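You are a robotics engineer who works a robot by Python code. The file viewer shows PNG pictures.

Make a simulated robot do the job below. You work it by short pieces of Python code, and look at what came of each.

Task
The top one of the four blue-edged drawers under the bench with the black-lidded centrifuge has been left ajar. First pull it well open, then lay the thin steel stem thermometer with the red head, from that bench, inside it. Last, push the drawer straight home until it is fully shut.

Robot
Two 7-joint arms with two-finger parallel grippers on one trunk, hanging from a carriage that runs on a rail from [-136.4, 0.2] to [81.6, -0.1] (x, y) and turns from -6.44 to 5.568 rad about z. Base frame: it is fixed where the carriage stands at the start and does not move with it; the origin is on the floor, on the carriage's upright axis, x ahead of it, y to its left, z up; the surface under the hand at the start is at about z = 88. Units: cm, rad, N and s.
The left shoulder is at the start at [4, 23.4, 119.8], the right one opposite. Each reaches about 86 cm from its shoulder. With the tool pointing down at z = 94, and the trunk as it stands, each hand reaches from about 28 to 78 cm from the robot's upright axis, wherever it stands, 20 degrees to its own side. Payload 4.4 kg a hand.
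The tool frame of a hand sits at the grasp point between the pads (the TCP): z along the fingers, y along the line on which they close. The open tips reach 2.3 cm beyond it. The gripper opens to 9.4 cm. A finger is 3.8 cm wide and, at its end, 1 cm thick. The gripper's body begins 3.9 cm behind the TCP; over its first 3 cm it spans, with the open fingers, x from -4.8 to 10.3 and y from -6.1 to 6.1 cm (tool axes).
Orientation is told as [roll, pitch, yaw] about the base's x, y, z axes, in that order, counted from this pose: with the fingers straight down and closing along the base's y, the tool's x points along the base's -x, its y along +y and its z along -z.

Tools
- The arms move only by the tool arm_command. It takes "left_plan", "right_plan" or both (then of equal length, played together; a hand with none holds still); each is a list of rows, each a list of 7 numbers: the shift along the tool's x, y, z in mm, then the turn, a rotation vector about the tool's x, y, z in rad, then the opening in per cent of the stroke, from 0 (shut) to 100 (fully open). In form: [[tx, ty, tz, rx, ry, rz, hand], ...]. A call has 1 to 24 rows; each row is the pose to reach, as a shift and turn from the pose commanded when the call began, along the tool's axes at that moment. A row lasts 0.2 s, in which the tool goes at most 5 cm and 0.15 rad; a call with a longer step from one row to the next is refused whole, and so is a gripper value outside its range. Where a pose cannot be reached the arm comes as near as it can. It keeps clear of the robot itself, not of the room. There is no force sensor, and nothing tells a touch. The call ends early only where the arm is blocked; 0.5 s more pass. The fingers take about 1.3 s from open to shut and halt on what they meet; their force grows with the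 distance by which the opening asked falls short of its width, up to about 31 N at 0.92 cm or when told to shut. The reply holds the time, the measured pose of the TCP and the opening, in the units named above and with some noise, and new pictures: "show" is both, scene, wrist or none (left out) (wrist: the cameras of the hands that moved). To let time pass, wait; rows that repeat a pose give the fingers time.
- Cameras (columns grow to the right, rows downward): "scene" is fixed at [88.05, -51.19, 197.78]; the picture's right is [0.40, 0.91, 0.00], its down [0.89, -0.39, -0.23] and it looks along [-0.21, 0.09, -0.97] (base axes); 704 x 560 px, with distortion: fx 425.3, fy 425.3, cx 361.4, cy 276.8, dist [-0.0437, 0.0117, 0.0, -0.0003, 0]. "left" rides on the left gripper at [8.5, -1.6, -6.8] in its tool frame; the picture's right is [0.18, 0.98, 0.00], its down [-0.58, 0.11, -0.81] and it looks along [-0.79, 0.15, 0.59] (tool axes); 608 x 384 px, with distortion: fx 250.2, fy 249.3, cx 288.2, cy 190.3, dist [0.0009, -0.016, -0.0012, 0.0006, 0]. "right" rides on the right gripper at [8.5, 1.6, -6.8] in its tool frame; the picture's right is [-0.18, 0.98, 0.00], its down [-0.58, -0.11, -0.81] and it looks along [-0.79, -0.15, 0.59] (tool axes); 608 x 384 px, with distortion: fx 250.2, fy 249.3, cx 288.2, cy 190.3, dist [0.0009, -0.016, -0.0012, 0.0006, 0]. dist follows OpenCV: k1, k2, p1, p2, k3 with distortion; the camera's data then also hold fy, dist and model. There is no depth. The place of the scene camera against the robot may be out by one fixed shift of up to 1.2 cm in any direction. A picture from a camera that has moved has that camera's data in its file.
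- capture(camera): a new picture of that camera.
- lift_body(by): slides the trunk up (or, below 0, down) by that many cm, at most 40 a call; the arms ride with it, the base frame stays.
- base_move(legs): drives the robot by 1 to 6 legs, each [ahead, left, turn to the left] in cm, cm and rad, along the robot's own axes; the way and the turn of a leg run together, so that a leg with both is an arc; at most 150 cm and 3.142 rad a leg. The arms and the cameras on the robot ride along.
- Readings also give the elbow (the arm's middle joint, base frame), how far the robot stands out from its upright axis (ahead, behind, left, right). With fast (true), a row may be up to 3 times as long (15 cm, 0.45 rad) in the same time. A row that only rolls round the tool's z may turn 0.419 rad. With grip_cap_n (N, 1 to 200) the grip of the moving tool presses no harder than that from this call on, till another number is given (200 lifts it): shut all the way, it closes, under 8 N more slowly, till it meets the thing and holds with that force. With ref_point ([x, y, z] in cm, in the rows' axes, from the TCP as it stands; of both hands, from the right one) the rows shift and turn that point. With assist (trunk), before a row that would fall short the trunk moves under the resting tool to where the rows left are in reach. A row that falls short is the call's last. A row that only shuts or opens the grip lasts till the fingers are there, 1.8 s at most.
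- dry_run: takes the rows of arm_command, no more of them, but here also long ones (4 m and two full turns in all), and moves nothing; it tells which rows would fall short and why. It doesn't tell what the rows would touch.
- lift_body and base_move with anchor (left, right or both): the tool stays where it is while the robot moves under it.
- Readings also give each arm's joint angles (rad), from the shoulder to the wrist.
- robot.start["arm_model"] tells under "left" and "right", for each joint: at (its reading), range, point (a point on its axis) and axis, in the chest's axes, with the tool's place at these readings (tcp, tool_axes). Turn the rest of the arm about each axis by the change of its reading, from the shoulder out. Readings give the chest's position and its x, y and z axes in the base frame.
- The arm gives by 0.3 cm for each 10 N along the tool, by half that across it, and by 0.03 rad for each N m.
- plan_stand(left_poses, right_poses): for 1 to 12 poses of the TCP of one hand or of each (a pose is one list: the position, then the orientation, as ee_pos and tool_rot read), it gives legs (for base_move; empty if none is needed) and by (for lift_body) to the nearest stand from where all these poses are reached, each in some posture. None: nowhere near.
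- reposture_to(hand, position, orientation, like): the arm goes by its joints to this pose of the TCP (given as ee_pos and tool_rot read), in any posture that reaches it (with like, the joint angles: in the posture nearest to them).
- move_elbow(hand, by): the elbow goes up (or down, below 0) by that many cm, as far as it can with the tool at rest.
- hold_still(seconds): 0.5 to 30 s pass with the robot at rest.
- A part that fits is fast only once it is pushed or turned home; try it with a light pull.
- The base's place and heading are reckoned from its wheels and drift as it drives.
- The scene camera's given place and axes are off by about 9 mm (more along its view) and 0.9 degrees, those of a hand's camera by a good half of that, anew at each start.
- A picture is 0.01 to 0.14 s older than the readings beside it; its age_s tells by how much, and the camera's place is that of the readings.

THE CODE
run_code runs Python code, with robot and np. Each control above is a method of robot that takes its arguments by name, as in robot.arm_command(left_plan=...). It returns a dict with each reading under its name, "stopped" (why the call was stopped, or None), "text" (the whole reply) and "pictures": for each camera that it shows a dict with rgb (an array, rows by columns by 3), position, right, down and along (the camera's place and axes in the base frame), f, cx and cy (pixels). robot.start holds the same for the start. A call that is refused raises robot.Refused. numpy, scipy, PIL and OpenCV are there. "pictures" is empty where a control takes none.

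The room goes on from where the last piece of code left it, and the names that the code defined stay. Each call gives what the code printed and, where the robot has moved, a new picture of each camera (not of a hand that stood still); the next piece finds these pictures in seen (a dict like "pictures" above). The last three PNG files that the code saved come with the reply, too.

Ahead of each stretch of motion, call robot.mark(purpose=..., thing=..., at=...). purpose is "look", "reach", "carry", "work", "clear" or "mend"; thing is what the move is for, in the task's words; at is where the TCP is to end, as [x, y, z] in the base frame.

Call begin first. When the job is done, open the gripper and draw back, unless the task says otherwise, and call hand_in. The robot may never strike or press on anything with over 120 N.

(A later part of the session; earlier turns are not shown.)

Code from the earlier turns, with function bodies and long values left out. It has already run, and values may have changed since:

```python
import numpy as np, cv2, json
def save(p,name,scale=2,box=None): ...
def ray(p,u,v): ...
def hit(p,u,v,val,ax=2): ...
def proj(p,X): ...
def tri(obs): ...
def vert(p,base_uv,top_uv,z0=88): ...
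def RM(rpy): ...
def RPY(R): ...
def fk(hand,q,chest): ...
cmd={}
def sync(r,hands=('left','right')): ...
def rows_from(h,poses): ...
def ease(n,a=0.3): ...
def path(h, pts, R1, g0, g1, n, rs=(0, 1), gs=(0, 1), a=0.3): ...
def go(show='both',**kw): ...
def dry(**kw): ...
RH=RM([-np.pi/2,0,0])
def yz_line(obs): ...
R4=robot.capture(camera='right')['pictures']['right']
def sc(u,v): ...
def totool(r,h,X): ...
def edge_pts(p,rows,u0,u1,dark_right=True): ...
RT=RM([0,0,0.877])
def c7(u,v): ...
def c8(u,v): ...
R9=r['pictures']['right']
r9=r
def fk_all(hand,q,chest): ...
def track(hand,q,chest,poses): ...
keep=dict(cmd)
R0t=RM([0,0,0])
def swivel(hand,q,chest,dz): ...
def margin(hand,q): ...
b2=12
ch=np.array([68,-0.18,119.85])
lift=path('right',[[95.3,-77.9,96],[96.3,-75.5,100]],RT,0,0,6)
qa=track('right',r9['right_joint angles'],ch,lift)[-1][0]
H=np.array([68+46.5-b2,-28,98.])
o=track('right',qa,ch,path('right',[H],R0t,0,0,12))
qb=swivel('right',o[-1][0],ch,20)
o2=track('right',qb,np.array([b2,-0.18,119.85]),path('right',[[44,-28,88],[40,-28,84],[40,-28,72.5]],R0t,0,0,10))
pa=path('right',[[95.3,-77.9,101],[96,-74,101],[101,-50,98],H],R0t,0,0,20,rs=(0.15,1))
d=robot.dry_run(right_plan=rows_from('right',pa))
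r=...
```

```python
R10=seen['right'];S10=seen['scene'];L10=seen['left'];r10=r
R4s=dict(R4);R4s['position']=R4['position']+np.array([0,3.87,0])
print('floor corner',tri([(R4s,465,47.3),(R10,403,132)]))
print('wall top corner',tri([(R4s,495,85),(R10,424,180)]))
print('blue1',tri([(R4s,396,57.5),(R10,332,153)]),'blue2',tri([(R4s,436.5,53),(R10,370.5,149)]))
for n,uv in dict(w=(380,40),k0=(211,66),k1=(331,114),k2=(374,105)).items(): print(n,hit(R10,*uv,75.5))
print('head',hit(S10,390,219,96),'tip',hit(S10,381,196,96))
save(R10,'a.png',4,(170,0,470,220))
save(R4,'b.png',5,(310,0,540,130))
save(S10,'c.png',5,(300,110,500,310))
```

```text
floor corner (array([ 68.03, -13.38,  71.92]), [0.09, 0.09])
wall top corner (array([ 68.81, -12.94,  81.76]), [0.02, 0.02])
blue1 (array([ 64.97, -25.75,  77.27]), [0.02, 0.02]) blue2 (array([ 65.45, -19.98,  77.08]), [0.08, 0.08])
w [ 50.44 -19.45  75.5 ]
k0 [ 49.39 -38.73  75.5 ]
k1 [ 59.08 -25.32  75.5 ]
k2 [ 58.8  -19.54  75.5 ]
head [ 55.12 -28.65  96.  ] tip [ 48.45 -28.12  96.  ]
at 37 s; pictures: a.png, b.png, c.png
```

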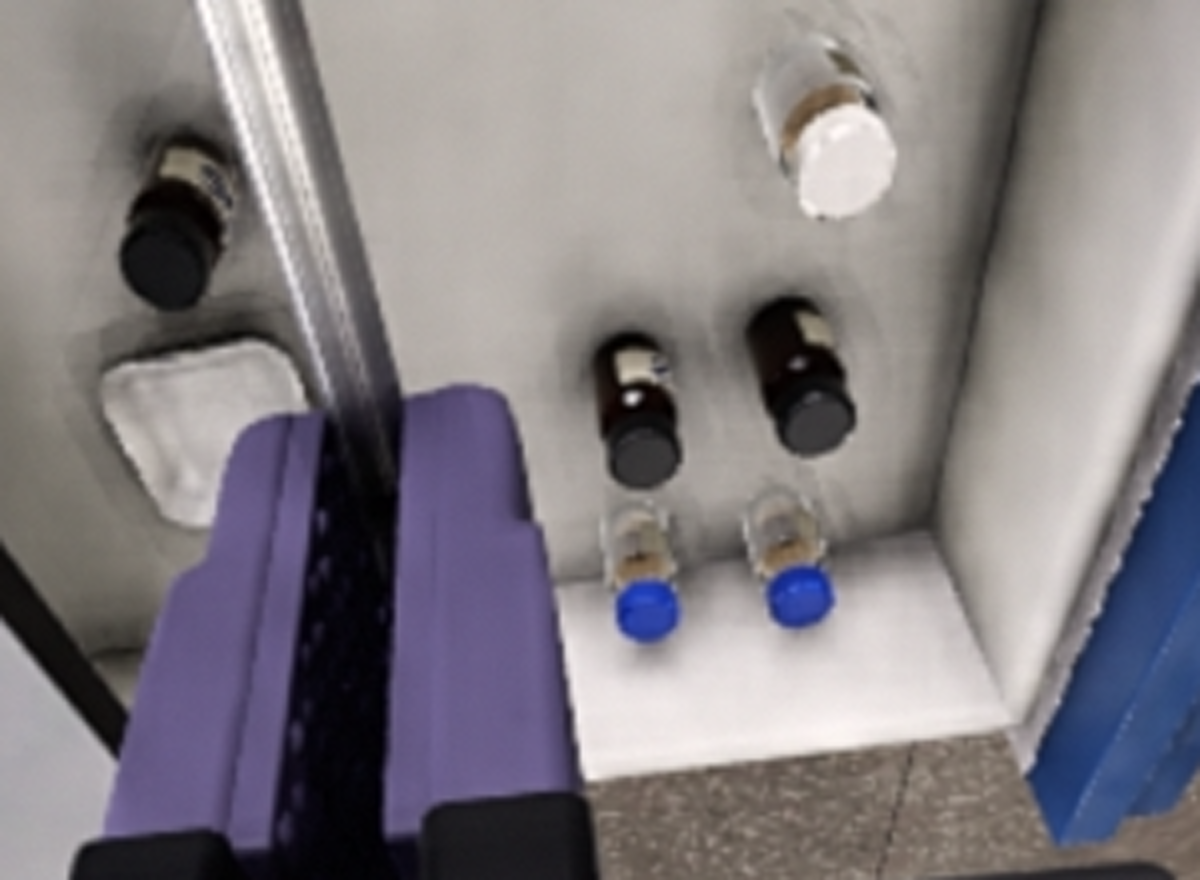

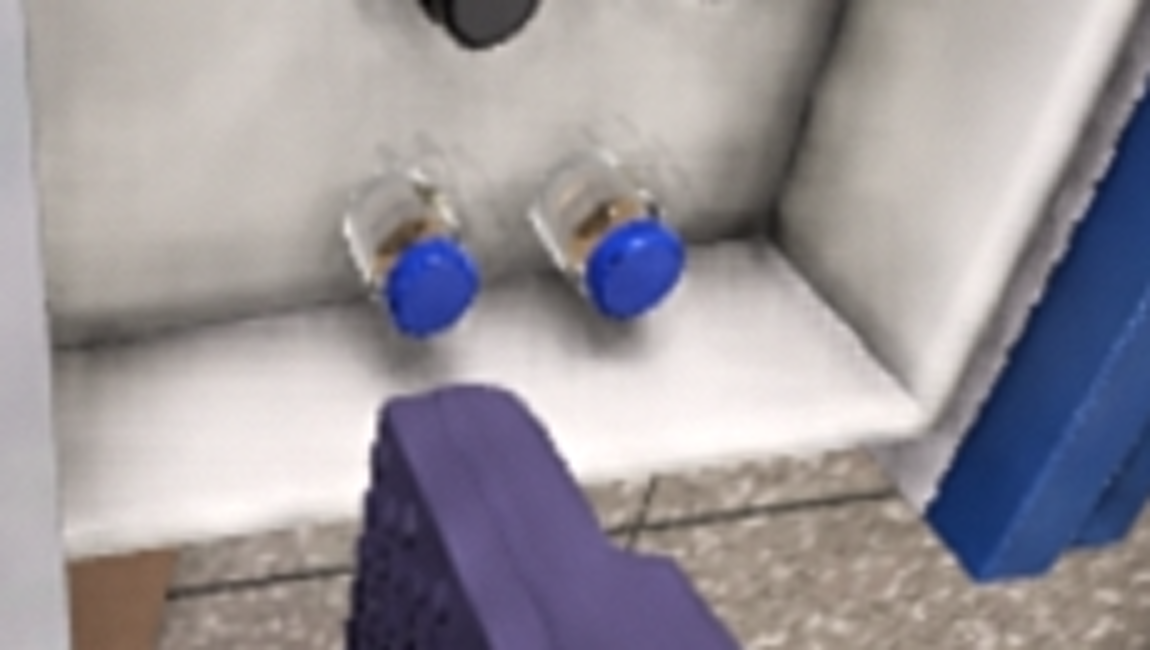

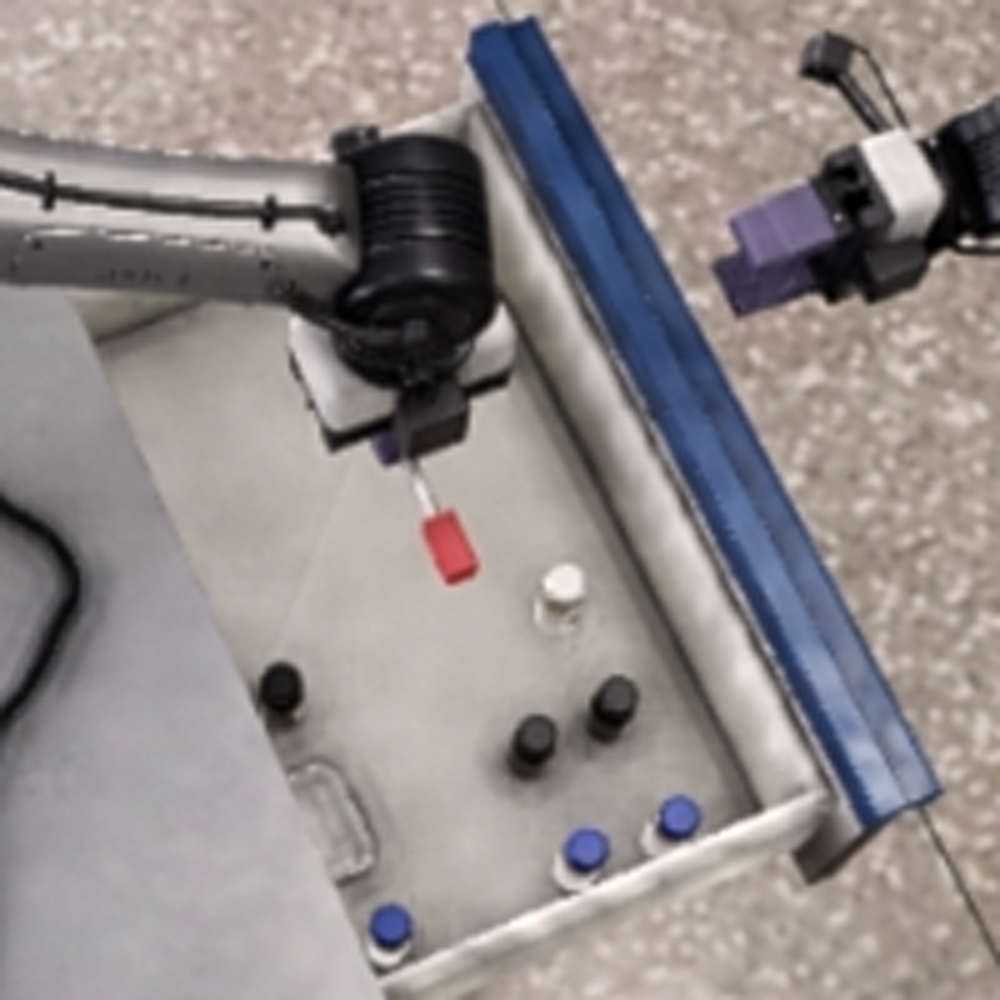

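```python
robot.mark(purpose='carry',thing='stem thermometer',at=[41.5,-28,74.3])
pd=path('right',[[44.5,-28.2,90],[41.5,-28,87],[41.5,-28,79.5]],R0t,0,0,11)
o2=track('right',r10['right_joint angles'],np.array(r10['chest position']),pd+[(np.array([41.5,-28,74.]),R0t)])
print(min(margin('right',a) for a,_ in o2),o2[-1][1][3])
d=robot.dry_run(right_plan=rows_from('right',pd));print(d['text'])
if 'every row is in reach' in d['text']:
    r=go(right=pd)
    save(r['pictures']['right'],'a.png',2)
```

```text
(0.1, 4) [ 37.83 -52.15 111.93]
every row is in reach
time: 39.5
left_ee_pos: [38.89, -0.84, 83.89]
left_tool_rot: [-1.574, 0.001, -0.016]
left_finger_gap: 4.2
left_joint angles: [0.983, 0.635, -2.084, 1.976, 0.965, 0.499, 1.326]
left_elbow: [41.26, 43.08, 101.06]
right_ee_pos: [41.49, -28.23, 79.46]
right_tool_rot: [-0.001, -0.004, -0.001]
right_finger_gap: 0.63
right_joint angles: [1.304, 1.052, -2.135, 2.239, 0.902, -1.077, 1.393]
right_elbow: [33.86, -54.92, 112.91]
right joints allow a turn about the tool's z of: [1.745, -4.538]
trunk travel left (down, up): [-33.6, 43.4]
robot x, y, heading: [11.13, -0.02, -0.009]
stands out: [37.0, 9.4, 51.3, 62.3]
chest position: [11.04, -0.07, 120.05]
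chest axes: [[0.9999, -0.0131, 0.0], [0.0131, 0.9999, 0.0], [0.0, 0.0, 1.0]]
at 39 s; pictures: scene, right, a.png
```

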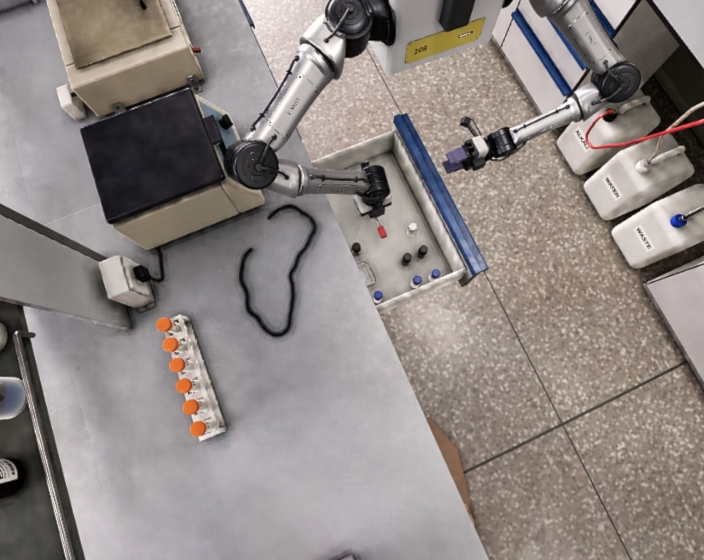

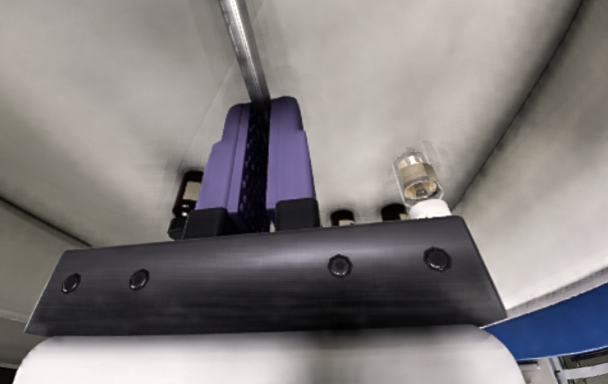

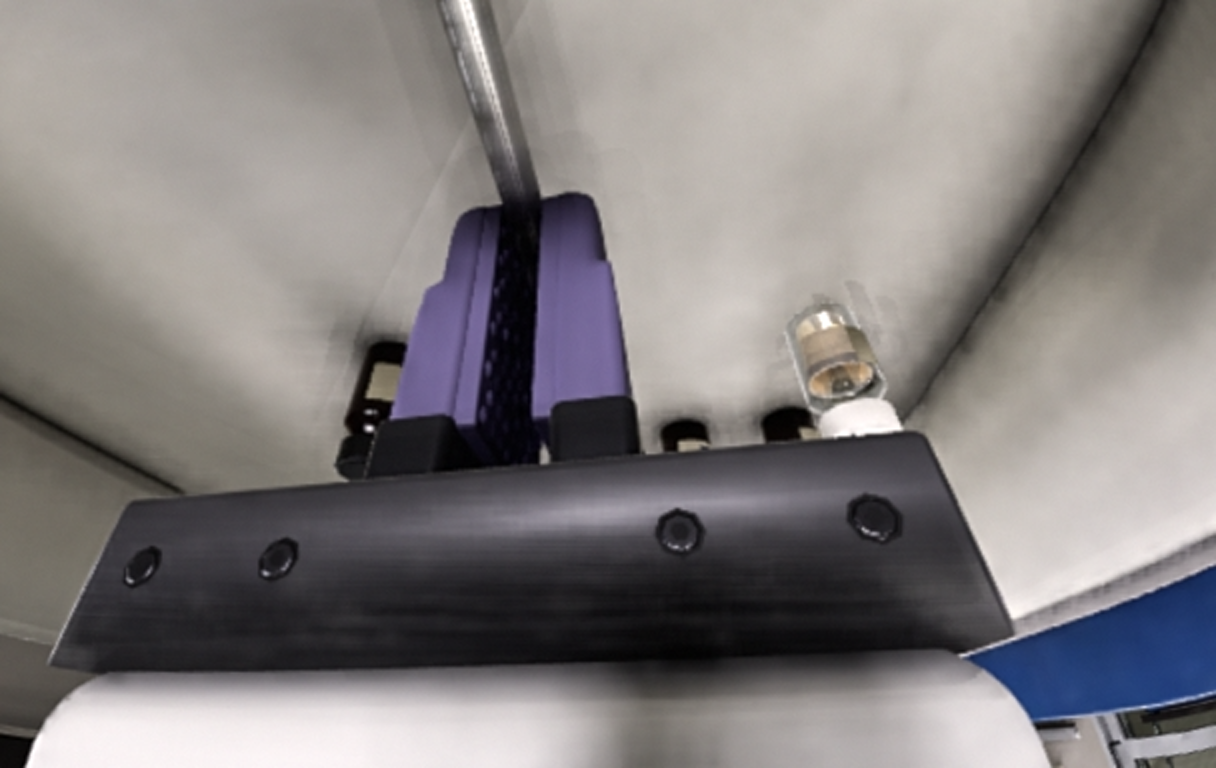

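```python
R11=r['pictures']['right'];r11=r
for n,a,b in [('k1',(327.5,83.3),(343,210)),('k2',(366,74.3),(393,203.5)),('k0',(217.5,34),(193,170.5))]:
    print(n,tri([(R10,*a),(R11,*b)]))
print('front junction',yz_line([(R10,430,2),(R10,405,125),(R11,582,2),(R11,459,199)]))
print('back junction',hit(R11,2,198,71.5),hit(R11,90,245,71.5))
ch=np.array(r['chest position'])
for dz in (0,3,5):
    q=swivel('right',r['right_joint angles'],ch,dz) if dz else np.array(r['right_joint angles'])
    o=track('right',q,ch,[(np.array([41.5,-28,z]),R0t) for z in (77,74)])
    print(dz,q,o[-1][0],o[-1][1][3])
save(seen['scene'],'a.png',6,(180,80,340,220))
save(R11,'b.png',5,(160,130,480,240))
```

```text
k1 (array([ 56.23, -25.21,  72.44]), [0.09, 0.09])
k2 (array([ 56.01, -20.1 ,  72.38]), [0.04, 0.04])
k0 (array([ 47.32, -37.57,  72.42]), [0.03, 0.03])
front junction [-13.68  72.59]
back junction [ 48.52 -61.46  71.5 ] [ 61.   -61.61  71.5 ]
0 [ 1.3   1.05 -2.13  2.24  0.9  -1.08  1.39] [ 1.19  0.99 -2.15  2.11  0.82 -0.98  1.43] [ 35.59 -53.33 110.01]
3 [ 1.49  0.97 -2.38  2.24  0.9  -0.96  1.5 ] [ 1.36  0.91 -2.38  2.11  0.8  -0.88  1.55] [ 38.77 -51.68 112.58]
5 [ 1.59  0.9  -2.52  2.24  0.88 -0.88  1.58] [ 1.44  0.84 -2.5   2.11  0.79 -0.81  1.64] [ 40.77 -50.26 114.14]
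at 39 s; pictures: a.png, b.png
```

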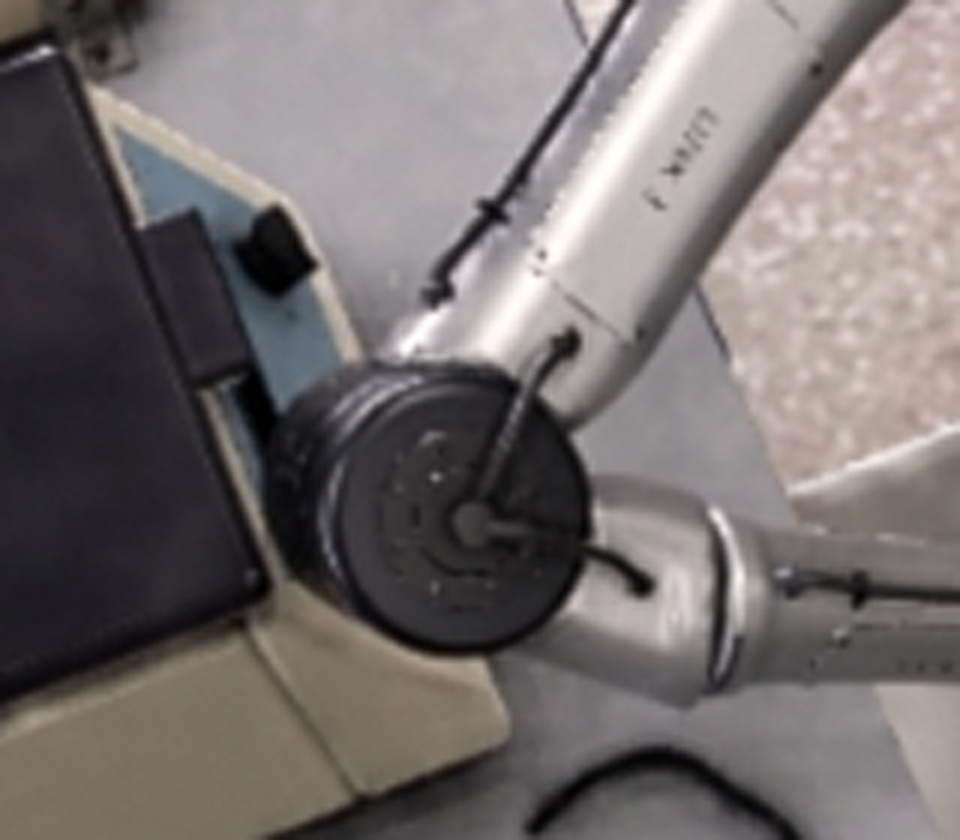

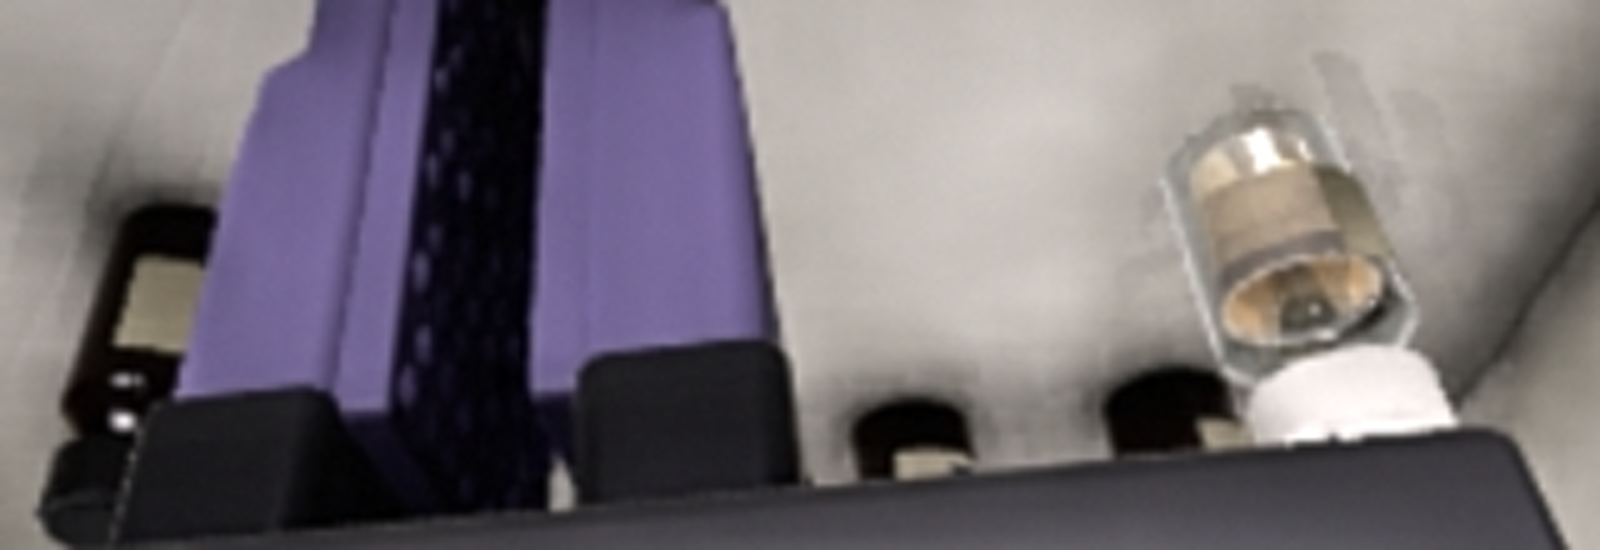

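```python
r=robot.move_elbow(hand='right',by=4);print(r['right_ee_pos'],r['right_elbow'],r['right_joint angles'],r['stopped'])
if r['right_elbow'][2]>115.5 and not r['stopped']:
    r=go(right=path('right',[[41.5,-28,75.0]],R0t,0,0,6,a=0.45))
    save(r['pictures']['right'],'a.png',2)
    save(r['pictures']['scene'],'b.png',5,(200,100,450,320))
```

```text
[41.49, -28.17, 79.55] [37.84, -53.26, 116.95] [1.529, 0.942, -2.435, 2.238, 0.888, -0.93, 1.531] None
time: 42.2
left_ee_pos: [38.87, -0.84, 83.9]
left_tool_rot: [-1.574, 0.001, -0.016]
left_finger_gap: 4.2
left_joint angles: [0.986, 0.639, -2.079, 1.986, 0.969, 0.492, 1.325]
left_elbow: [41.11, 43.28, 100.86]
right_ee_pos: [41.45, -28.12, 75.02]
right_tool_rot: [-0.001, -0.004, -0.001]
right_finger_gap: 0.63
right_joint angles: [1.299, 0.965, -2.251, 2.142, 0.831, -0.963, 1.466]
right_elbow: [36.46, -53.12, 111.57]
right joints allow a turn about the tool's z of: [1.745, -4.538]
trunk travel left (down, up): [-33.6, 43.4]
robot x, y, heading: [11.13, -0.02, -0.009]
stands out: [36.9, 9.4, 51.4, 60.9]
chest position: [11.07, -0.04, 119.66]
chest axes: [[0.9999, -0.013, -0.0002], [0.013, 0.9999, 0.0], [0.0002, 0.0, 1.0]]
at 42 s; pictures: scene, right, a.png, b.png
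```

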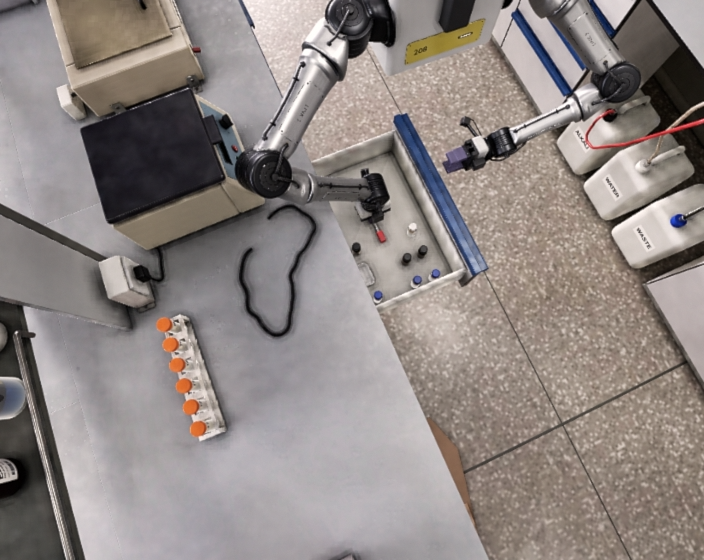

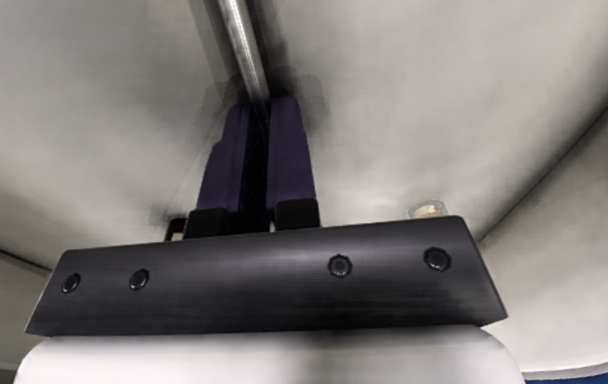

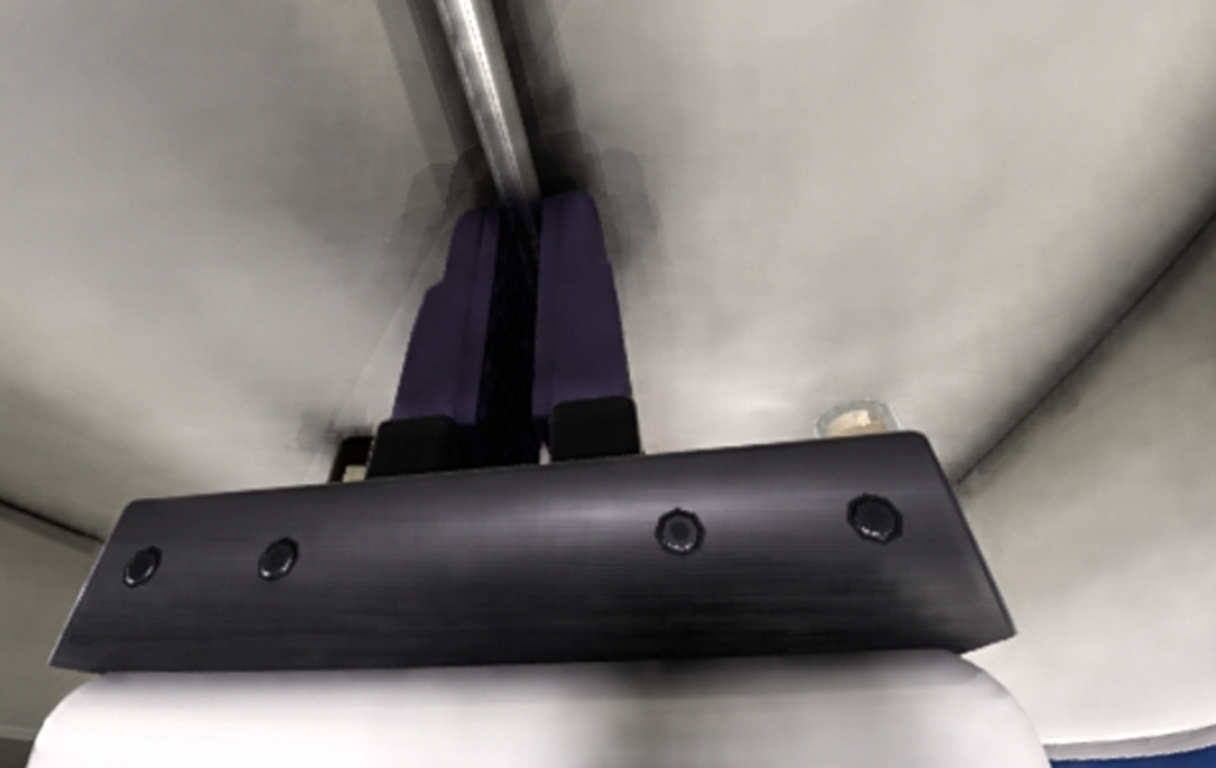

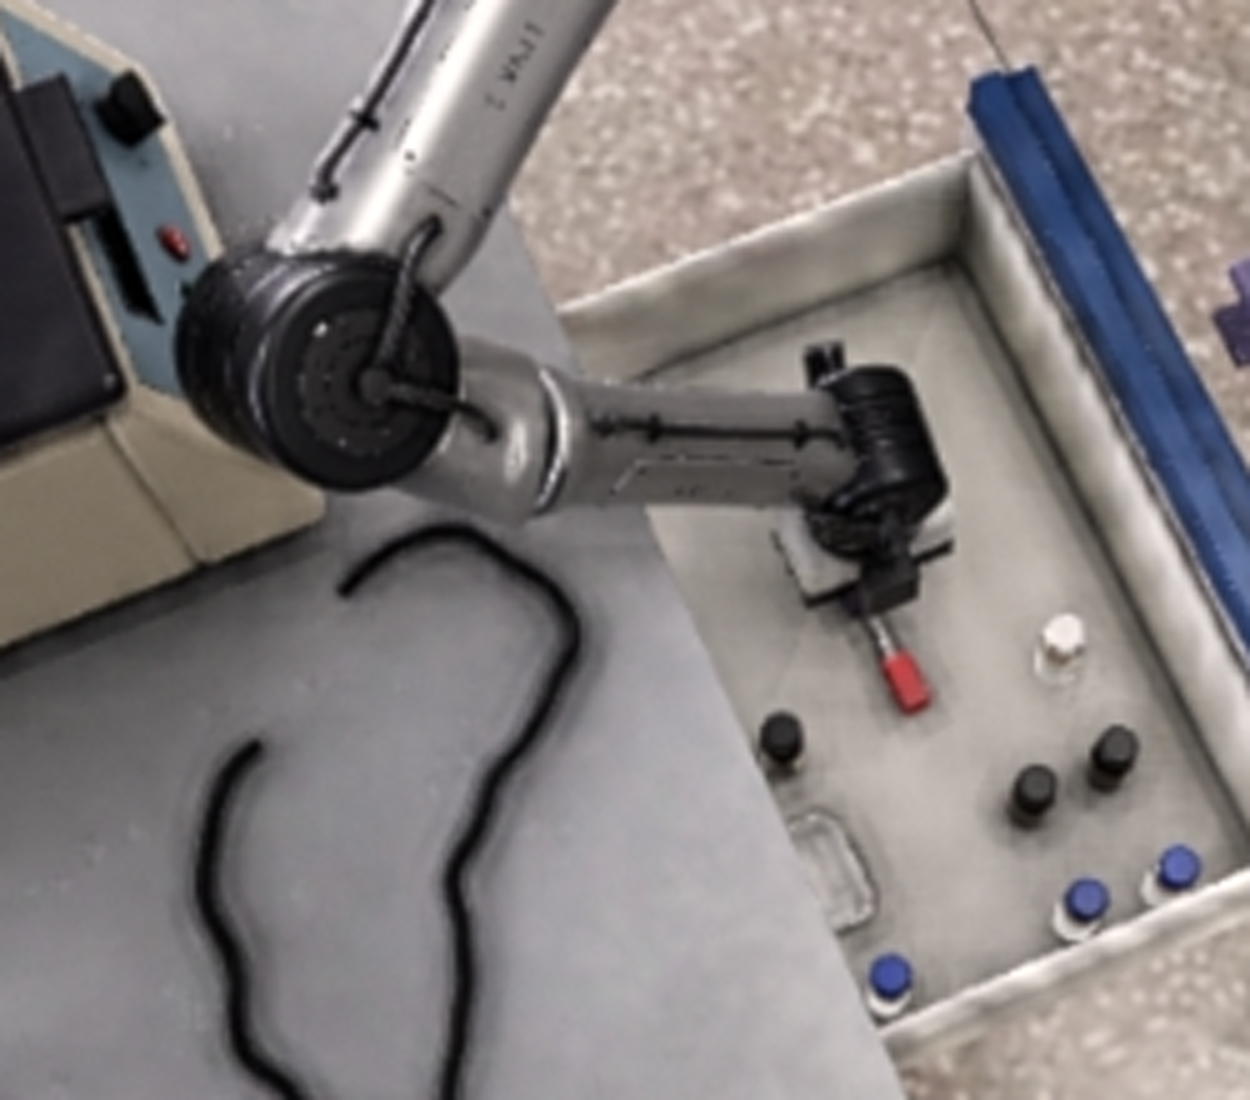

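```python
R12=r['pictures']['right'];r12=r
print(tri([(R11,193,170.5),(R12,178.5,217.5)]),tri([(R10,217.5,34),(R11,193,170.5),(R12,178.5,217.5)]))
print('front junction',yz_line([(R12,606,106),(R12,480,241),(R11,582,2),(R11,459,199)]),yz_line([(R12,606,106),(R12,480,241),(R11,582,2),(R11,459,199),(R10,430,2),(R10,405,125)]))
print('white vial foot',tri([(R11,410,151),(R12,426,200)]))
save(np.hstack([R9['rgb'][0:240,160:360],R11['rgb'][0:240,160:360],R12['rgb'][0:240,160:360]]),'a.png',2.5)
```

```text
(array([ 47.3 , -37.67,  72.39]), [0.06, 0.06]) (array([ 47.3 , -37.62,  72.41]), [0.08, 0.02, 0.1])
front junction [-13.18  72.05] [-13.56  72.37]
white vial foot (array([ 48.79, -19.75,  72.01]), [0.08, 0.08])
at 42 s; pictures: a.png
```

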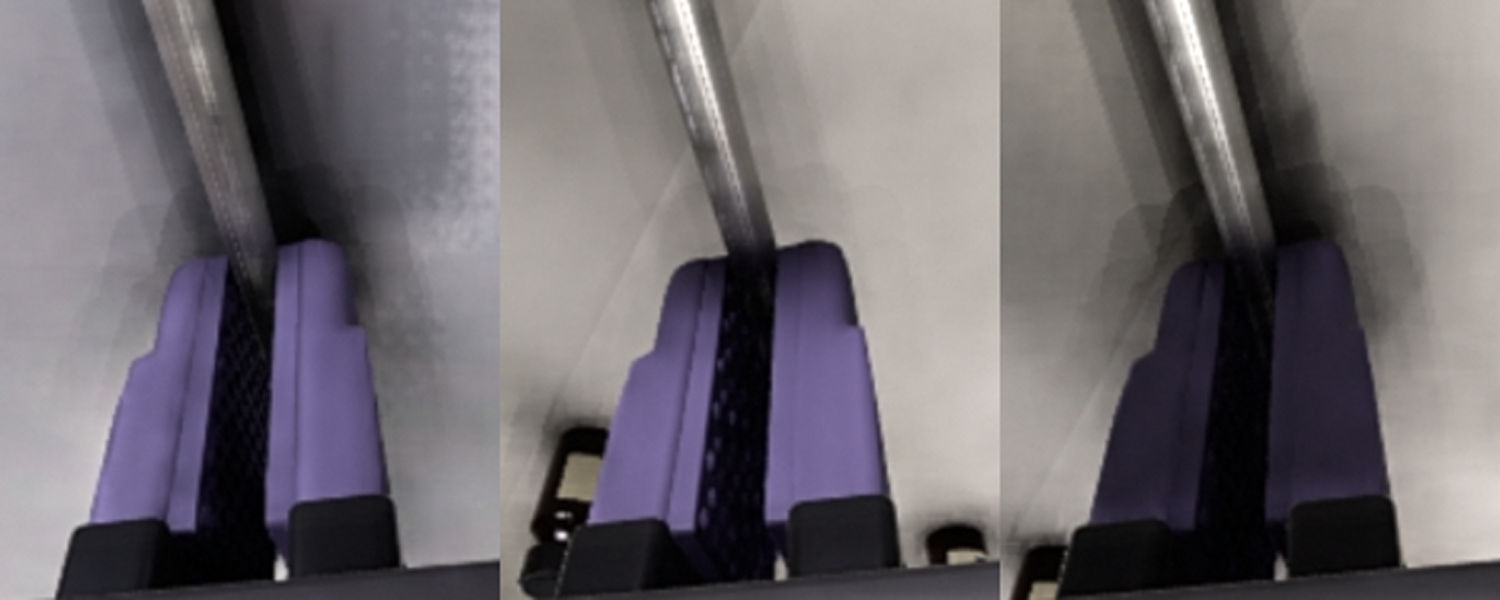

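```python
p=np.array([41.5,-28,74.75])
r=go(right=[(p,R0t,0),(p,R0t,0),(p,R0t,32)])
save(r['pictures']['right'],'a.png',2)
```

```text
time: 43.5
left_ee_pos: [38.9, -0.83, 83.9]
left_tool_rot: [-1.574, 0.001, -0.016]
left_finger_gap: 4.2
left_joint angles: [0.984, 0.639, -2.08, 1.984, 0.969, 0.492, 1.325]
left_elbow: [41.11, 43.28, 100.86]
right_ee_pos: [41.39, -27.89, 74.76]
right_tool_rot: [-0.001, -0.002, -0.002]
right_finger_gap: 3.05
right_joint angles: [1.278, 0.969, -2.231, 2.136, 0.831, -0.97, 1.457]
right_elbow: [36.1, -53.07, 111.16]
right joints allow a turn about the tool's z of: [1.745, -4.538]
trunk travel left (down, up): [-33.6, 43.4]
robot x, y, heading: [11.13, -0.02, -0.009]
stands out: [36.9, 9.4, 51.4, 60.9]
chest position: [11.1, -0.04, 119.67]
chest axes: [[0.9999, -0.013, 0.0], [0.013, 0.9999, 0.0], [0.0, 0.0, 1.0]]
at 44 s; pictures: scene, right, a.png
```

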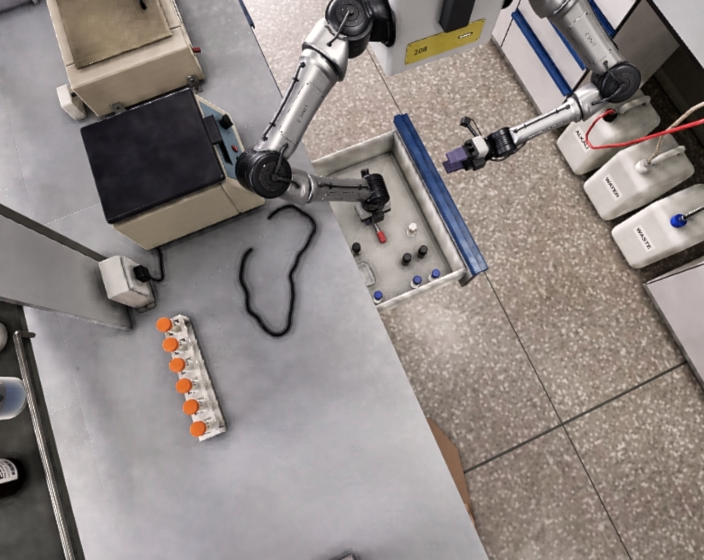

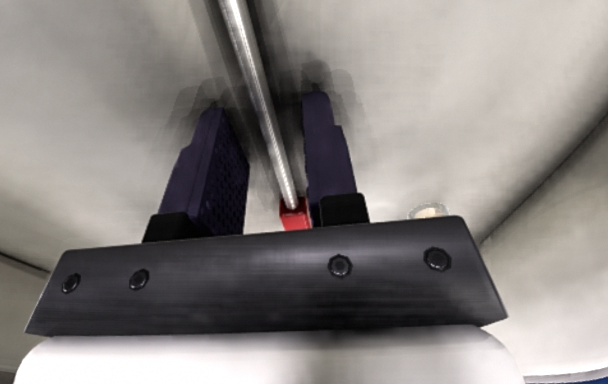

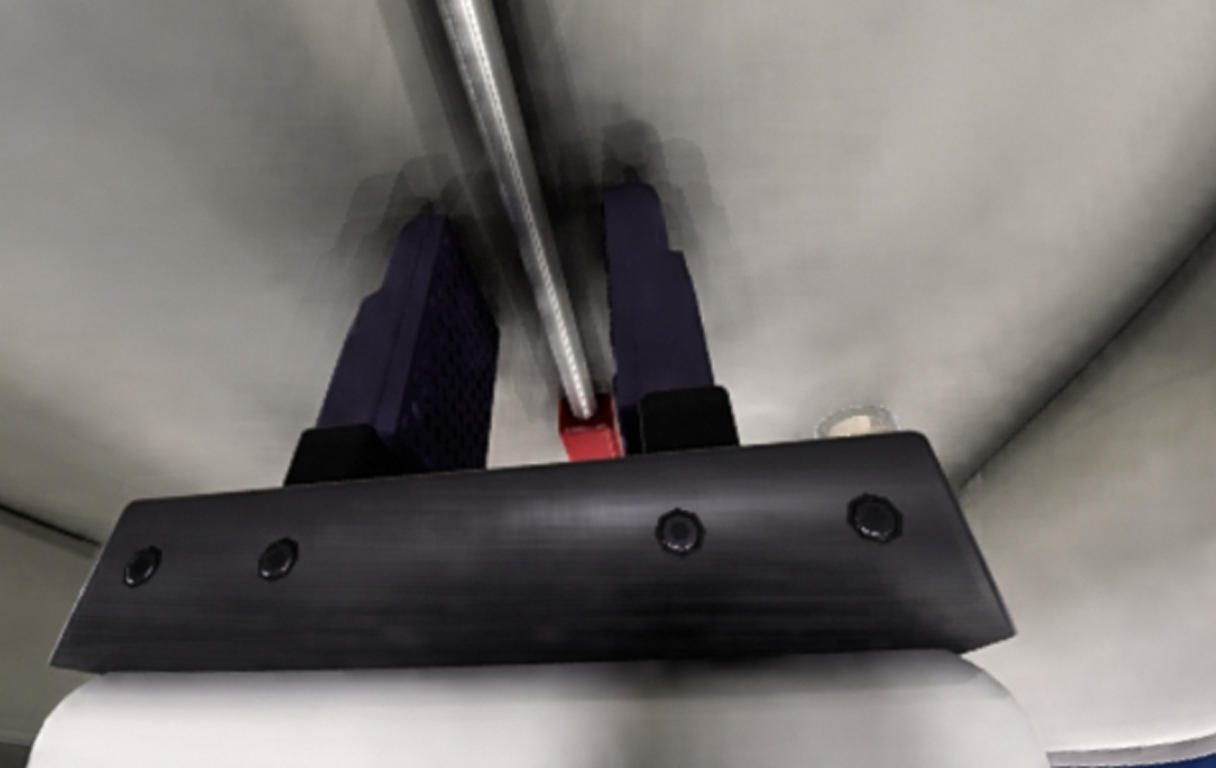

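```python
pr=path('right',[[41.5,-28,86],[46,-28,96],[48,-30,102],[48,-39,104]],R0t,32,32,14)
o=track('right',r['right_joint angles'],np.array(r['chest position']),pr)
for (p,_,_),(a,pts) in zip(pr,o): print(p,margin('right',a),pts[3])
plf=path('left',[[43,-1,83.9],[43,-3.2,83.9]],RH,45,0,14)
dry(left=plf,right=pr)
for px in (45,43,41):
    print(px);dry(left=[(np.array([px,y,83.9]),RH,0) for y in (-3.2,-10,-20,-30,-34,-36,-37,-38,-39,-40)])
save(L10,'a.png',2)
```

```text
[ 41.51 -28.    75.48] (0.33, 3) [ 36.31 -53.43 111.57]
[ 41.56 -28.    76.94] (0.32, 4) [ 36.01 -53.85 112.38]
[ 41.74 -28.01  79.12] (0.27, 4) [ 35.55 -54.41 113.58]
[ 42.13 -28.04  82.01] (0.22, 4) [ 34.94 -55.07 115.13]
[ 42.78 -28.14  85.35] (0.17, 4) [ 34.2  -55.72 116.86]
[ 43.59 -28.34  88.67] (0.14, 4) [ 33.41 -56.28 118.47]
[ 44.52 -28.74  91.94] (0.13, 4) [ 32.53 -56.77 119.94]
[ 45.53 -29.44  95.13] (0.13, 4) [ 31.47 -57.27 121.2 ]
[ 46.51 -30.66  98.17] (0.15, 4) [ 30.1  -57.85 122.15]
[ 47.34 -32.62 100.81] (0.18, 4) [ 28.24 -58.56 122.61]
[ 47.79 -34.92 102.52] (0.21, 4) [ 26.27 -59.25 122.52]
[ 47.95 -36.9  103.4 ] (0.24, 4) [ 24.68 -59.73 122.19]
[ 48.   -38.29 103.83] (0.26, 4) [ 23.62 -60.01 121.89]
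[ 48. -39. 104.] (0.27, 4) [ 23.1  -60.14 121.72]
every row is in reach
45
left hand would fall short: row 4, 5, 6, 7, 8, 9, 10 (row 4: the arm would meet the other arm; short by 8.1 cm and 0.0 rad; the last pose is in reach with the trunk moved by -25.0 cm; with assist the robot looks for a place from which the rows are in reach)
43
left hand would fall short: row 4, 5, 6, 7, 8, 9, 10 (row 4: the arm would meet the other arm; short by 8.3 cm and 0.0 rad; the last pose is in reach with the trunk moved by -25.0 cm; with assist the robot looks for a place from which the rows are in reach)
41
left hand would fall short: row 4, 5, 6, 7, 8, 9, 10 (row 4: the arm would meet the other arm; short by 8.3 cm and 0.0 rad; the last pose is in reach with the trunk moved by -25.0 cm; with assist the robot looks for a place from which the rows are in reach)
at 44 s; pictures: scene, a.png
```

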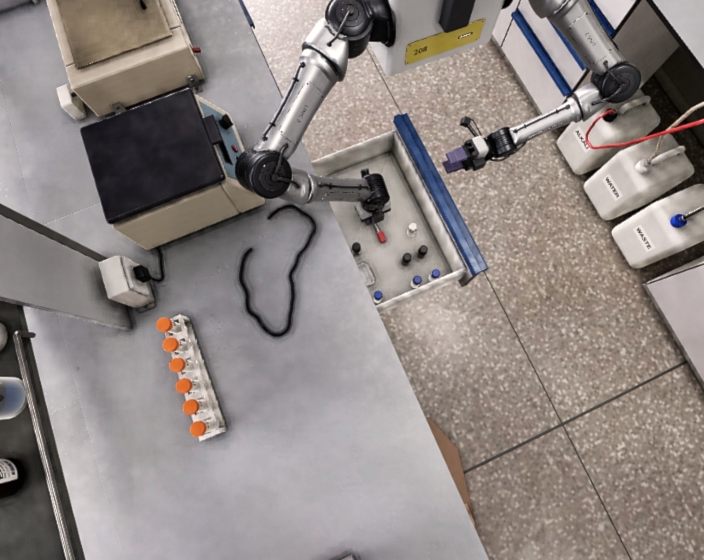

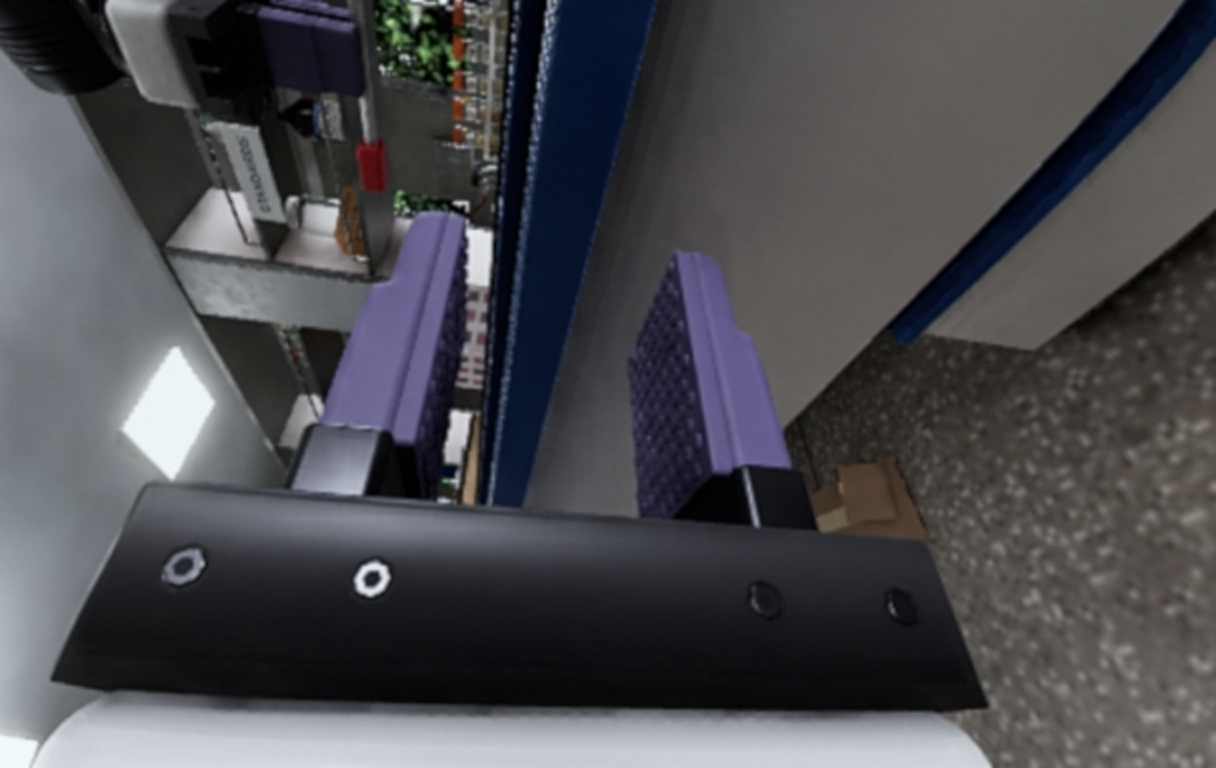

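```python
robot.mark(purpose='clear',thing='stem thermometer',at=[48,-39,104])
plf=path('left',[[42.5,-1,83.9],[42.5,-3.2,83.9]],RH,45,0,14)
r=go(left=plf,right=pr)
save(r['pictures']['scene'],'a.png',5,(280,100,500,320))
dry(left=[(np.array([42.5,y,83.9]),RH,0) for y in (-3.2,-10,-20,-30,-34,-36,-37,-38,-39,-40)])
```

```text
time: 46.6
left_ee_pos: [42.43, -3.2, 83.99]
left_tool_rot: [-1.573, -0.003, 0.002]
left_finger_gap: 0.0
left_joint angles: [1.018, 0.567, -2.047, 1.901, 0.998, 0.492, 1.377]
left_elbow: [43.15, 41.07, 101.08]
right_ee_pos: [47.73, -38.99, 103.98]
right_tool_rot: [0.001, -0.004, -0.002]
right_finger_gap: 3.05
right_joint angles: [1.888, 1.414, -1.899, 2.232, 1.599, -1.529, 0.799]
right_elbow: [22.83, -60.13, 121.59]
left joints allow a turn about the tool's z of: [6.283, -1.745]
right joints allow a turn about the tool's z of: [2.094, -3.665]
trunk travel left (down, up): [-33.6, 43.4]
robot x, y, heading: [11.13, -0.02, -0.009]
stands out: [42.8, 9.4, 48.9, 67.3]
chest position: [11.09, -0.06, 119.63]
chest axes: [[0.9999, -0.013, 0.0], [0.013, 0.9999, -0.0002], [0.0, 0.0002, 1.0]]
every row is in reach
at 47 s; pictures: scene, right, left, a.png
```

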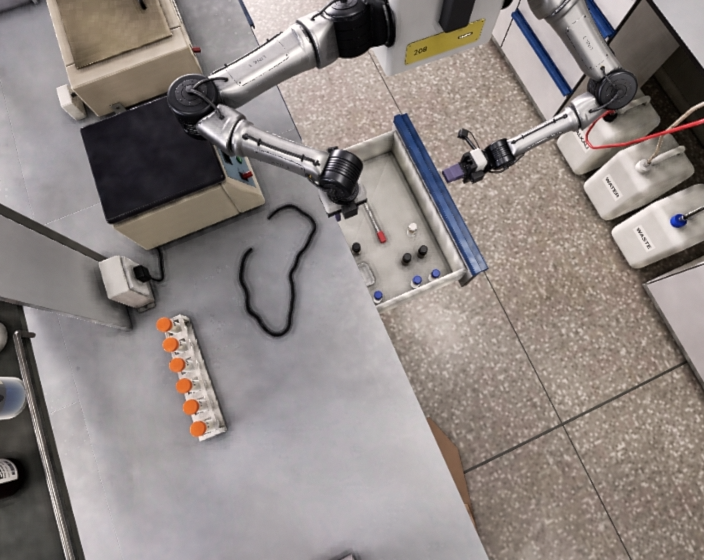

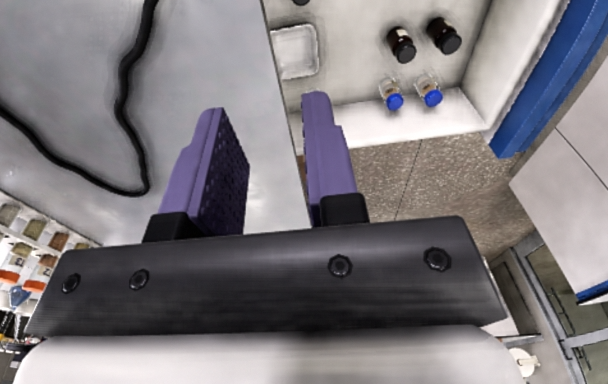

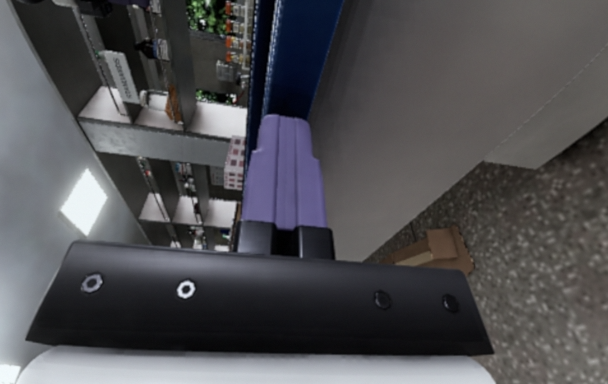

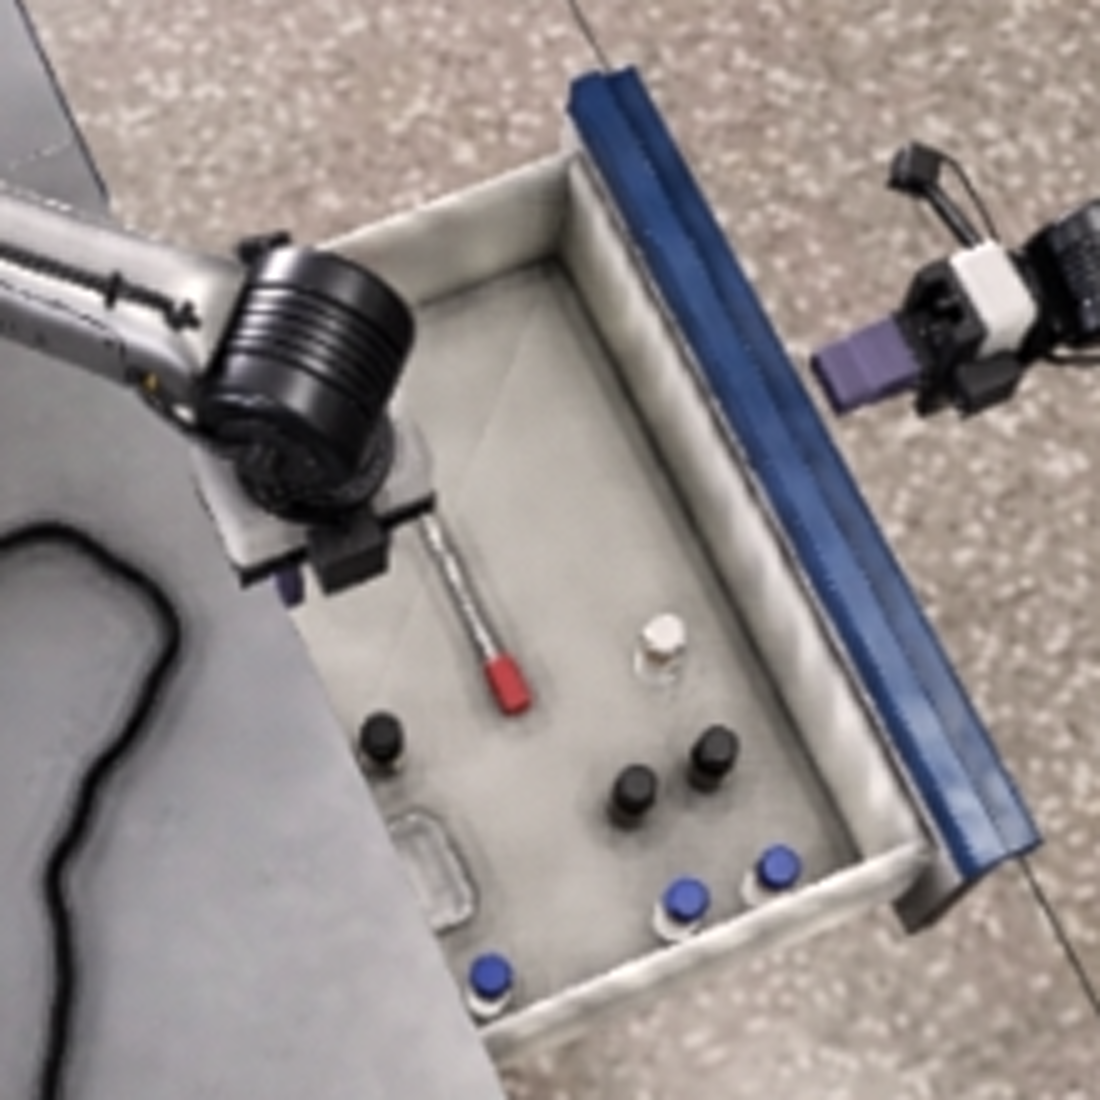

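```python
robot.mark(purpose='work',thing='top drawer (push shut)',at=[42.5,-37.8,83.9])
pp=path('left',[[42.5,-36.0,83.9]],RH,0,0,24,a=0.38)
print(np.round([p[0][1] for p in pp],1))
r=go(left=pp)
L13=r['pictures']['left'];S13=r['pictures']['scene']
R13=robot.capture(camera='right')['pictures']['right']
save(L13,'a.png',2);save(R13,'b.png',5,(220,0,380,230));save(S13,'c.png',5,(280,120,440,330))
```

```text
[ -3.5  -4.1  -4.8  -5.7  -6.8  -8.2  -9.7 -11.5 -13.4 -15.5 -17.5 -19.6 -21.7 -23.7 -25.8 -27.8 -29.5 -31.  -32.4 -33.5 -34.4 -35.2 -35.7 -36. ]
time: 51.8
left_ee_pos: [42.48, -35.76, 84.03]
left_tool_rot: [-1.571, -0.003, 0.0]
left_finger_gap: 0.0
left_joint angles: [0.862, -0.258, -1.869, 1.143, 1.121, 0.33, 1.414]
left_elbow: [41.46, 10.46, 96.03]
right_ee_pos: [47.88, -38.9, 104.07]
right_tool_rot: [-0.001, -0.002, -0.002]
right_finger_gap: 3.05
right_joint angles: [1.885, 1.412, -1.902, 2.234, 1.593, -1.524, 0.803]
right_elbow: [23.31, -60.28, 121.7]
left joints allow a turn about the tool's z of: [4.189, -1.571]
trunk travel left (down, up): [-33.6, 43.4]
robot x, y, heading: [11.14, -0.02, -0.009]
stands out: [42.8, 9.4, 30.5, 67.2]
chest position: [11.0, 0.22, 119.91]
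chest axes: [[0.9999, -0.013, -0.0002], [0.013, 0.9999, 0.0004], [0.0002, -0.0004, 1.0]]
at 52 s; pictures: scene, left, a.png, b.png, c.png
```

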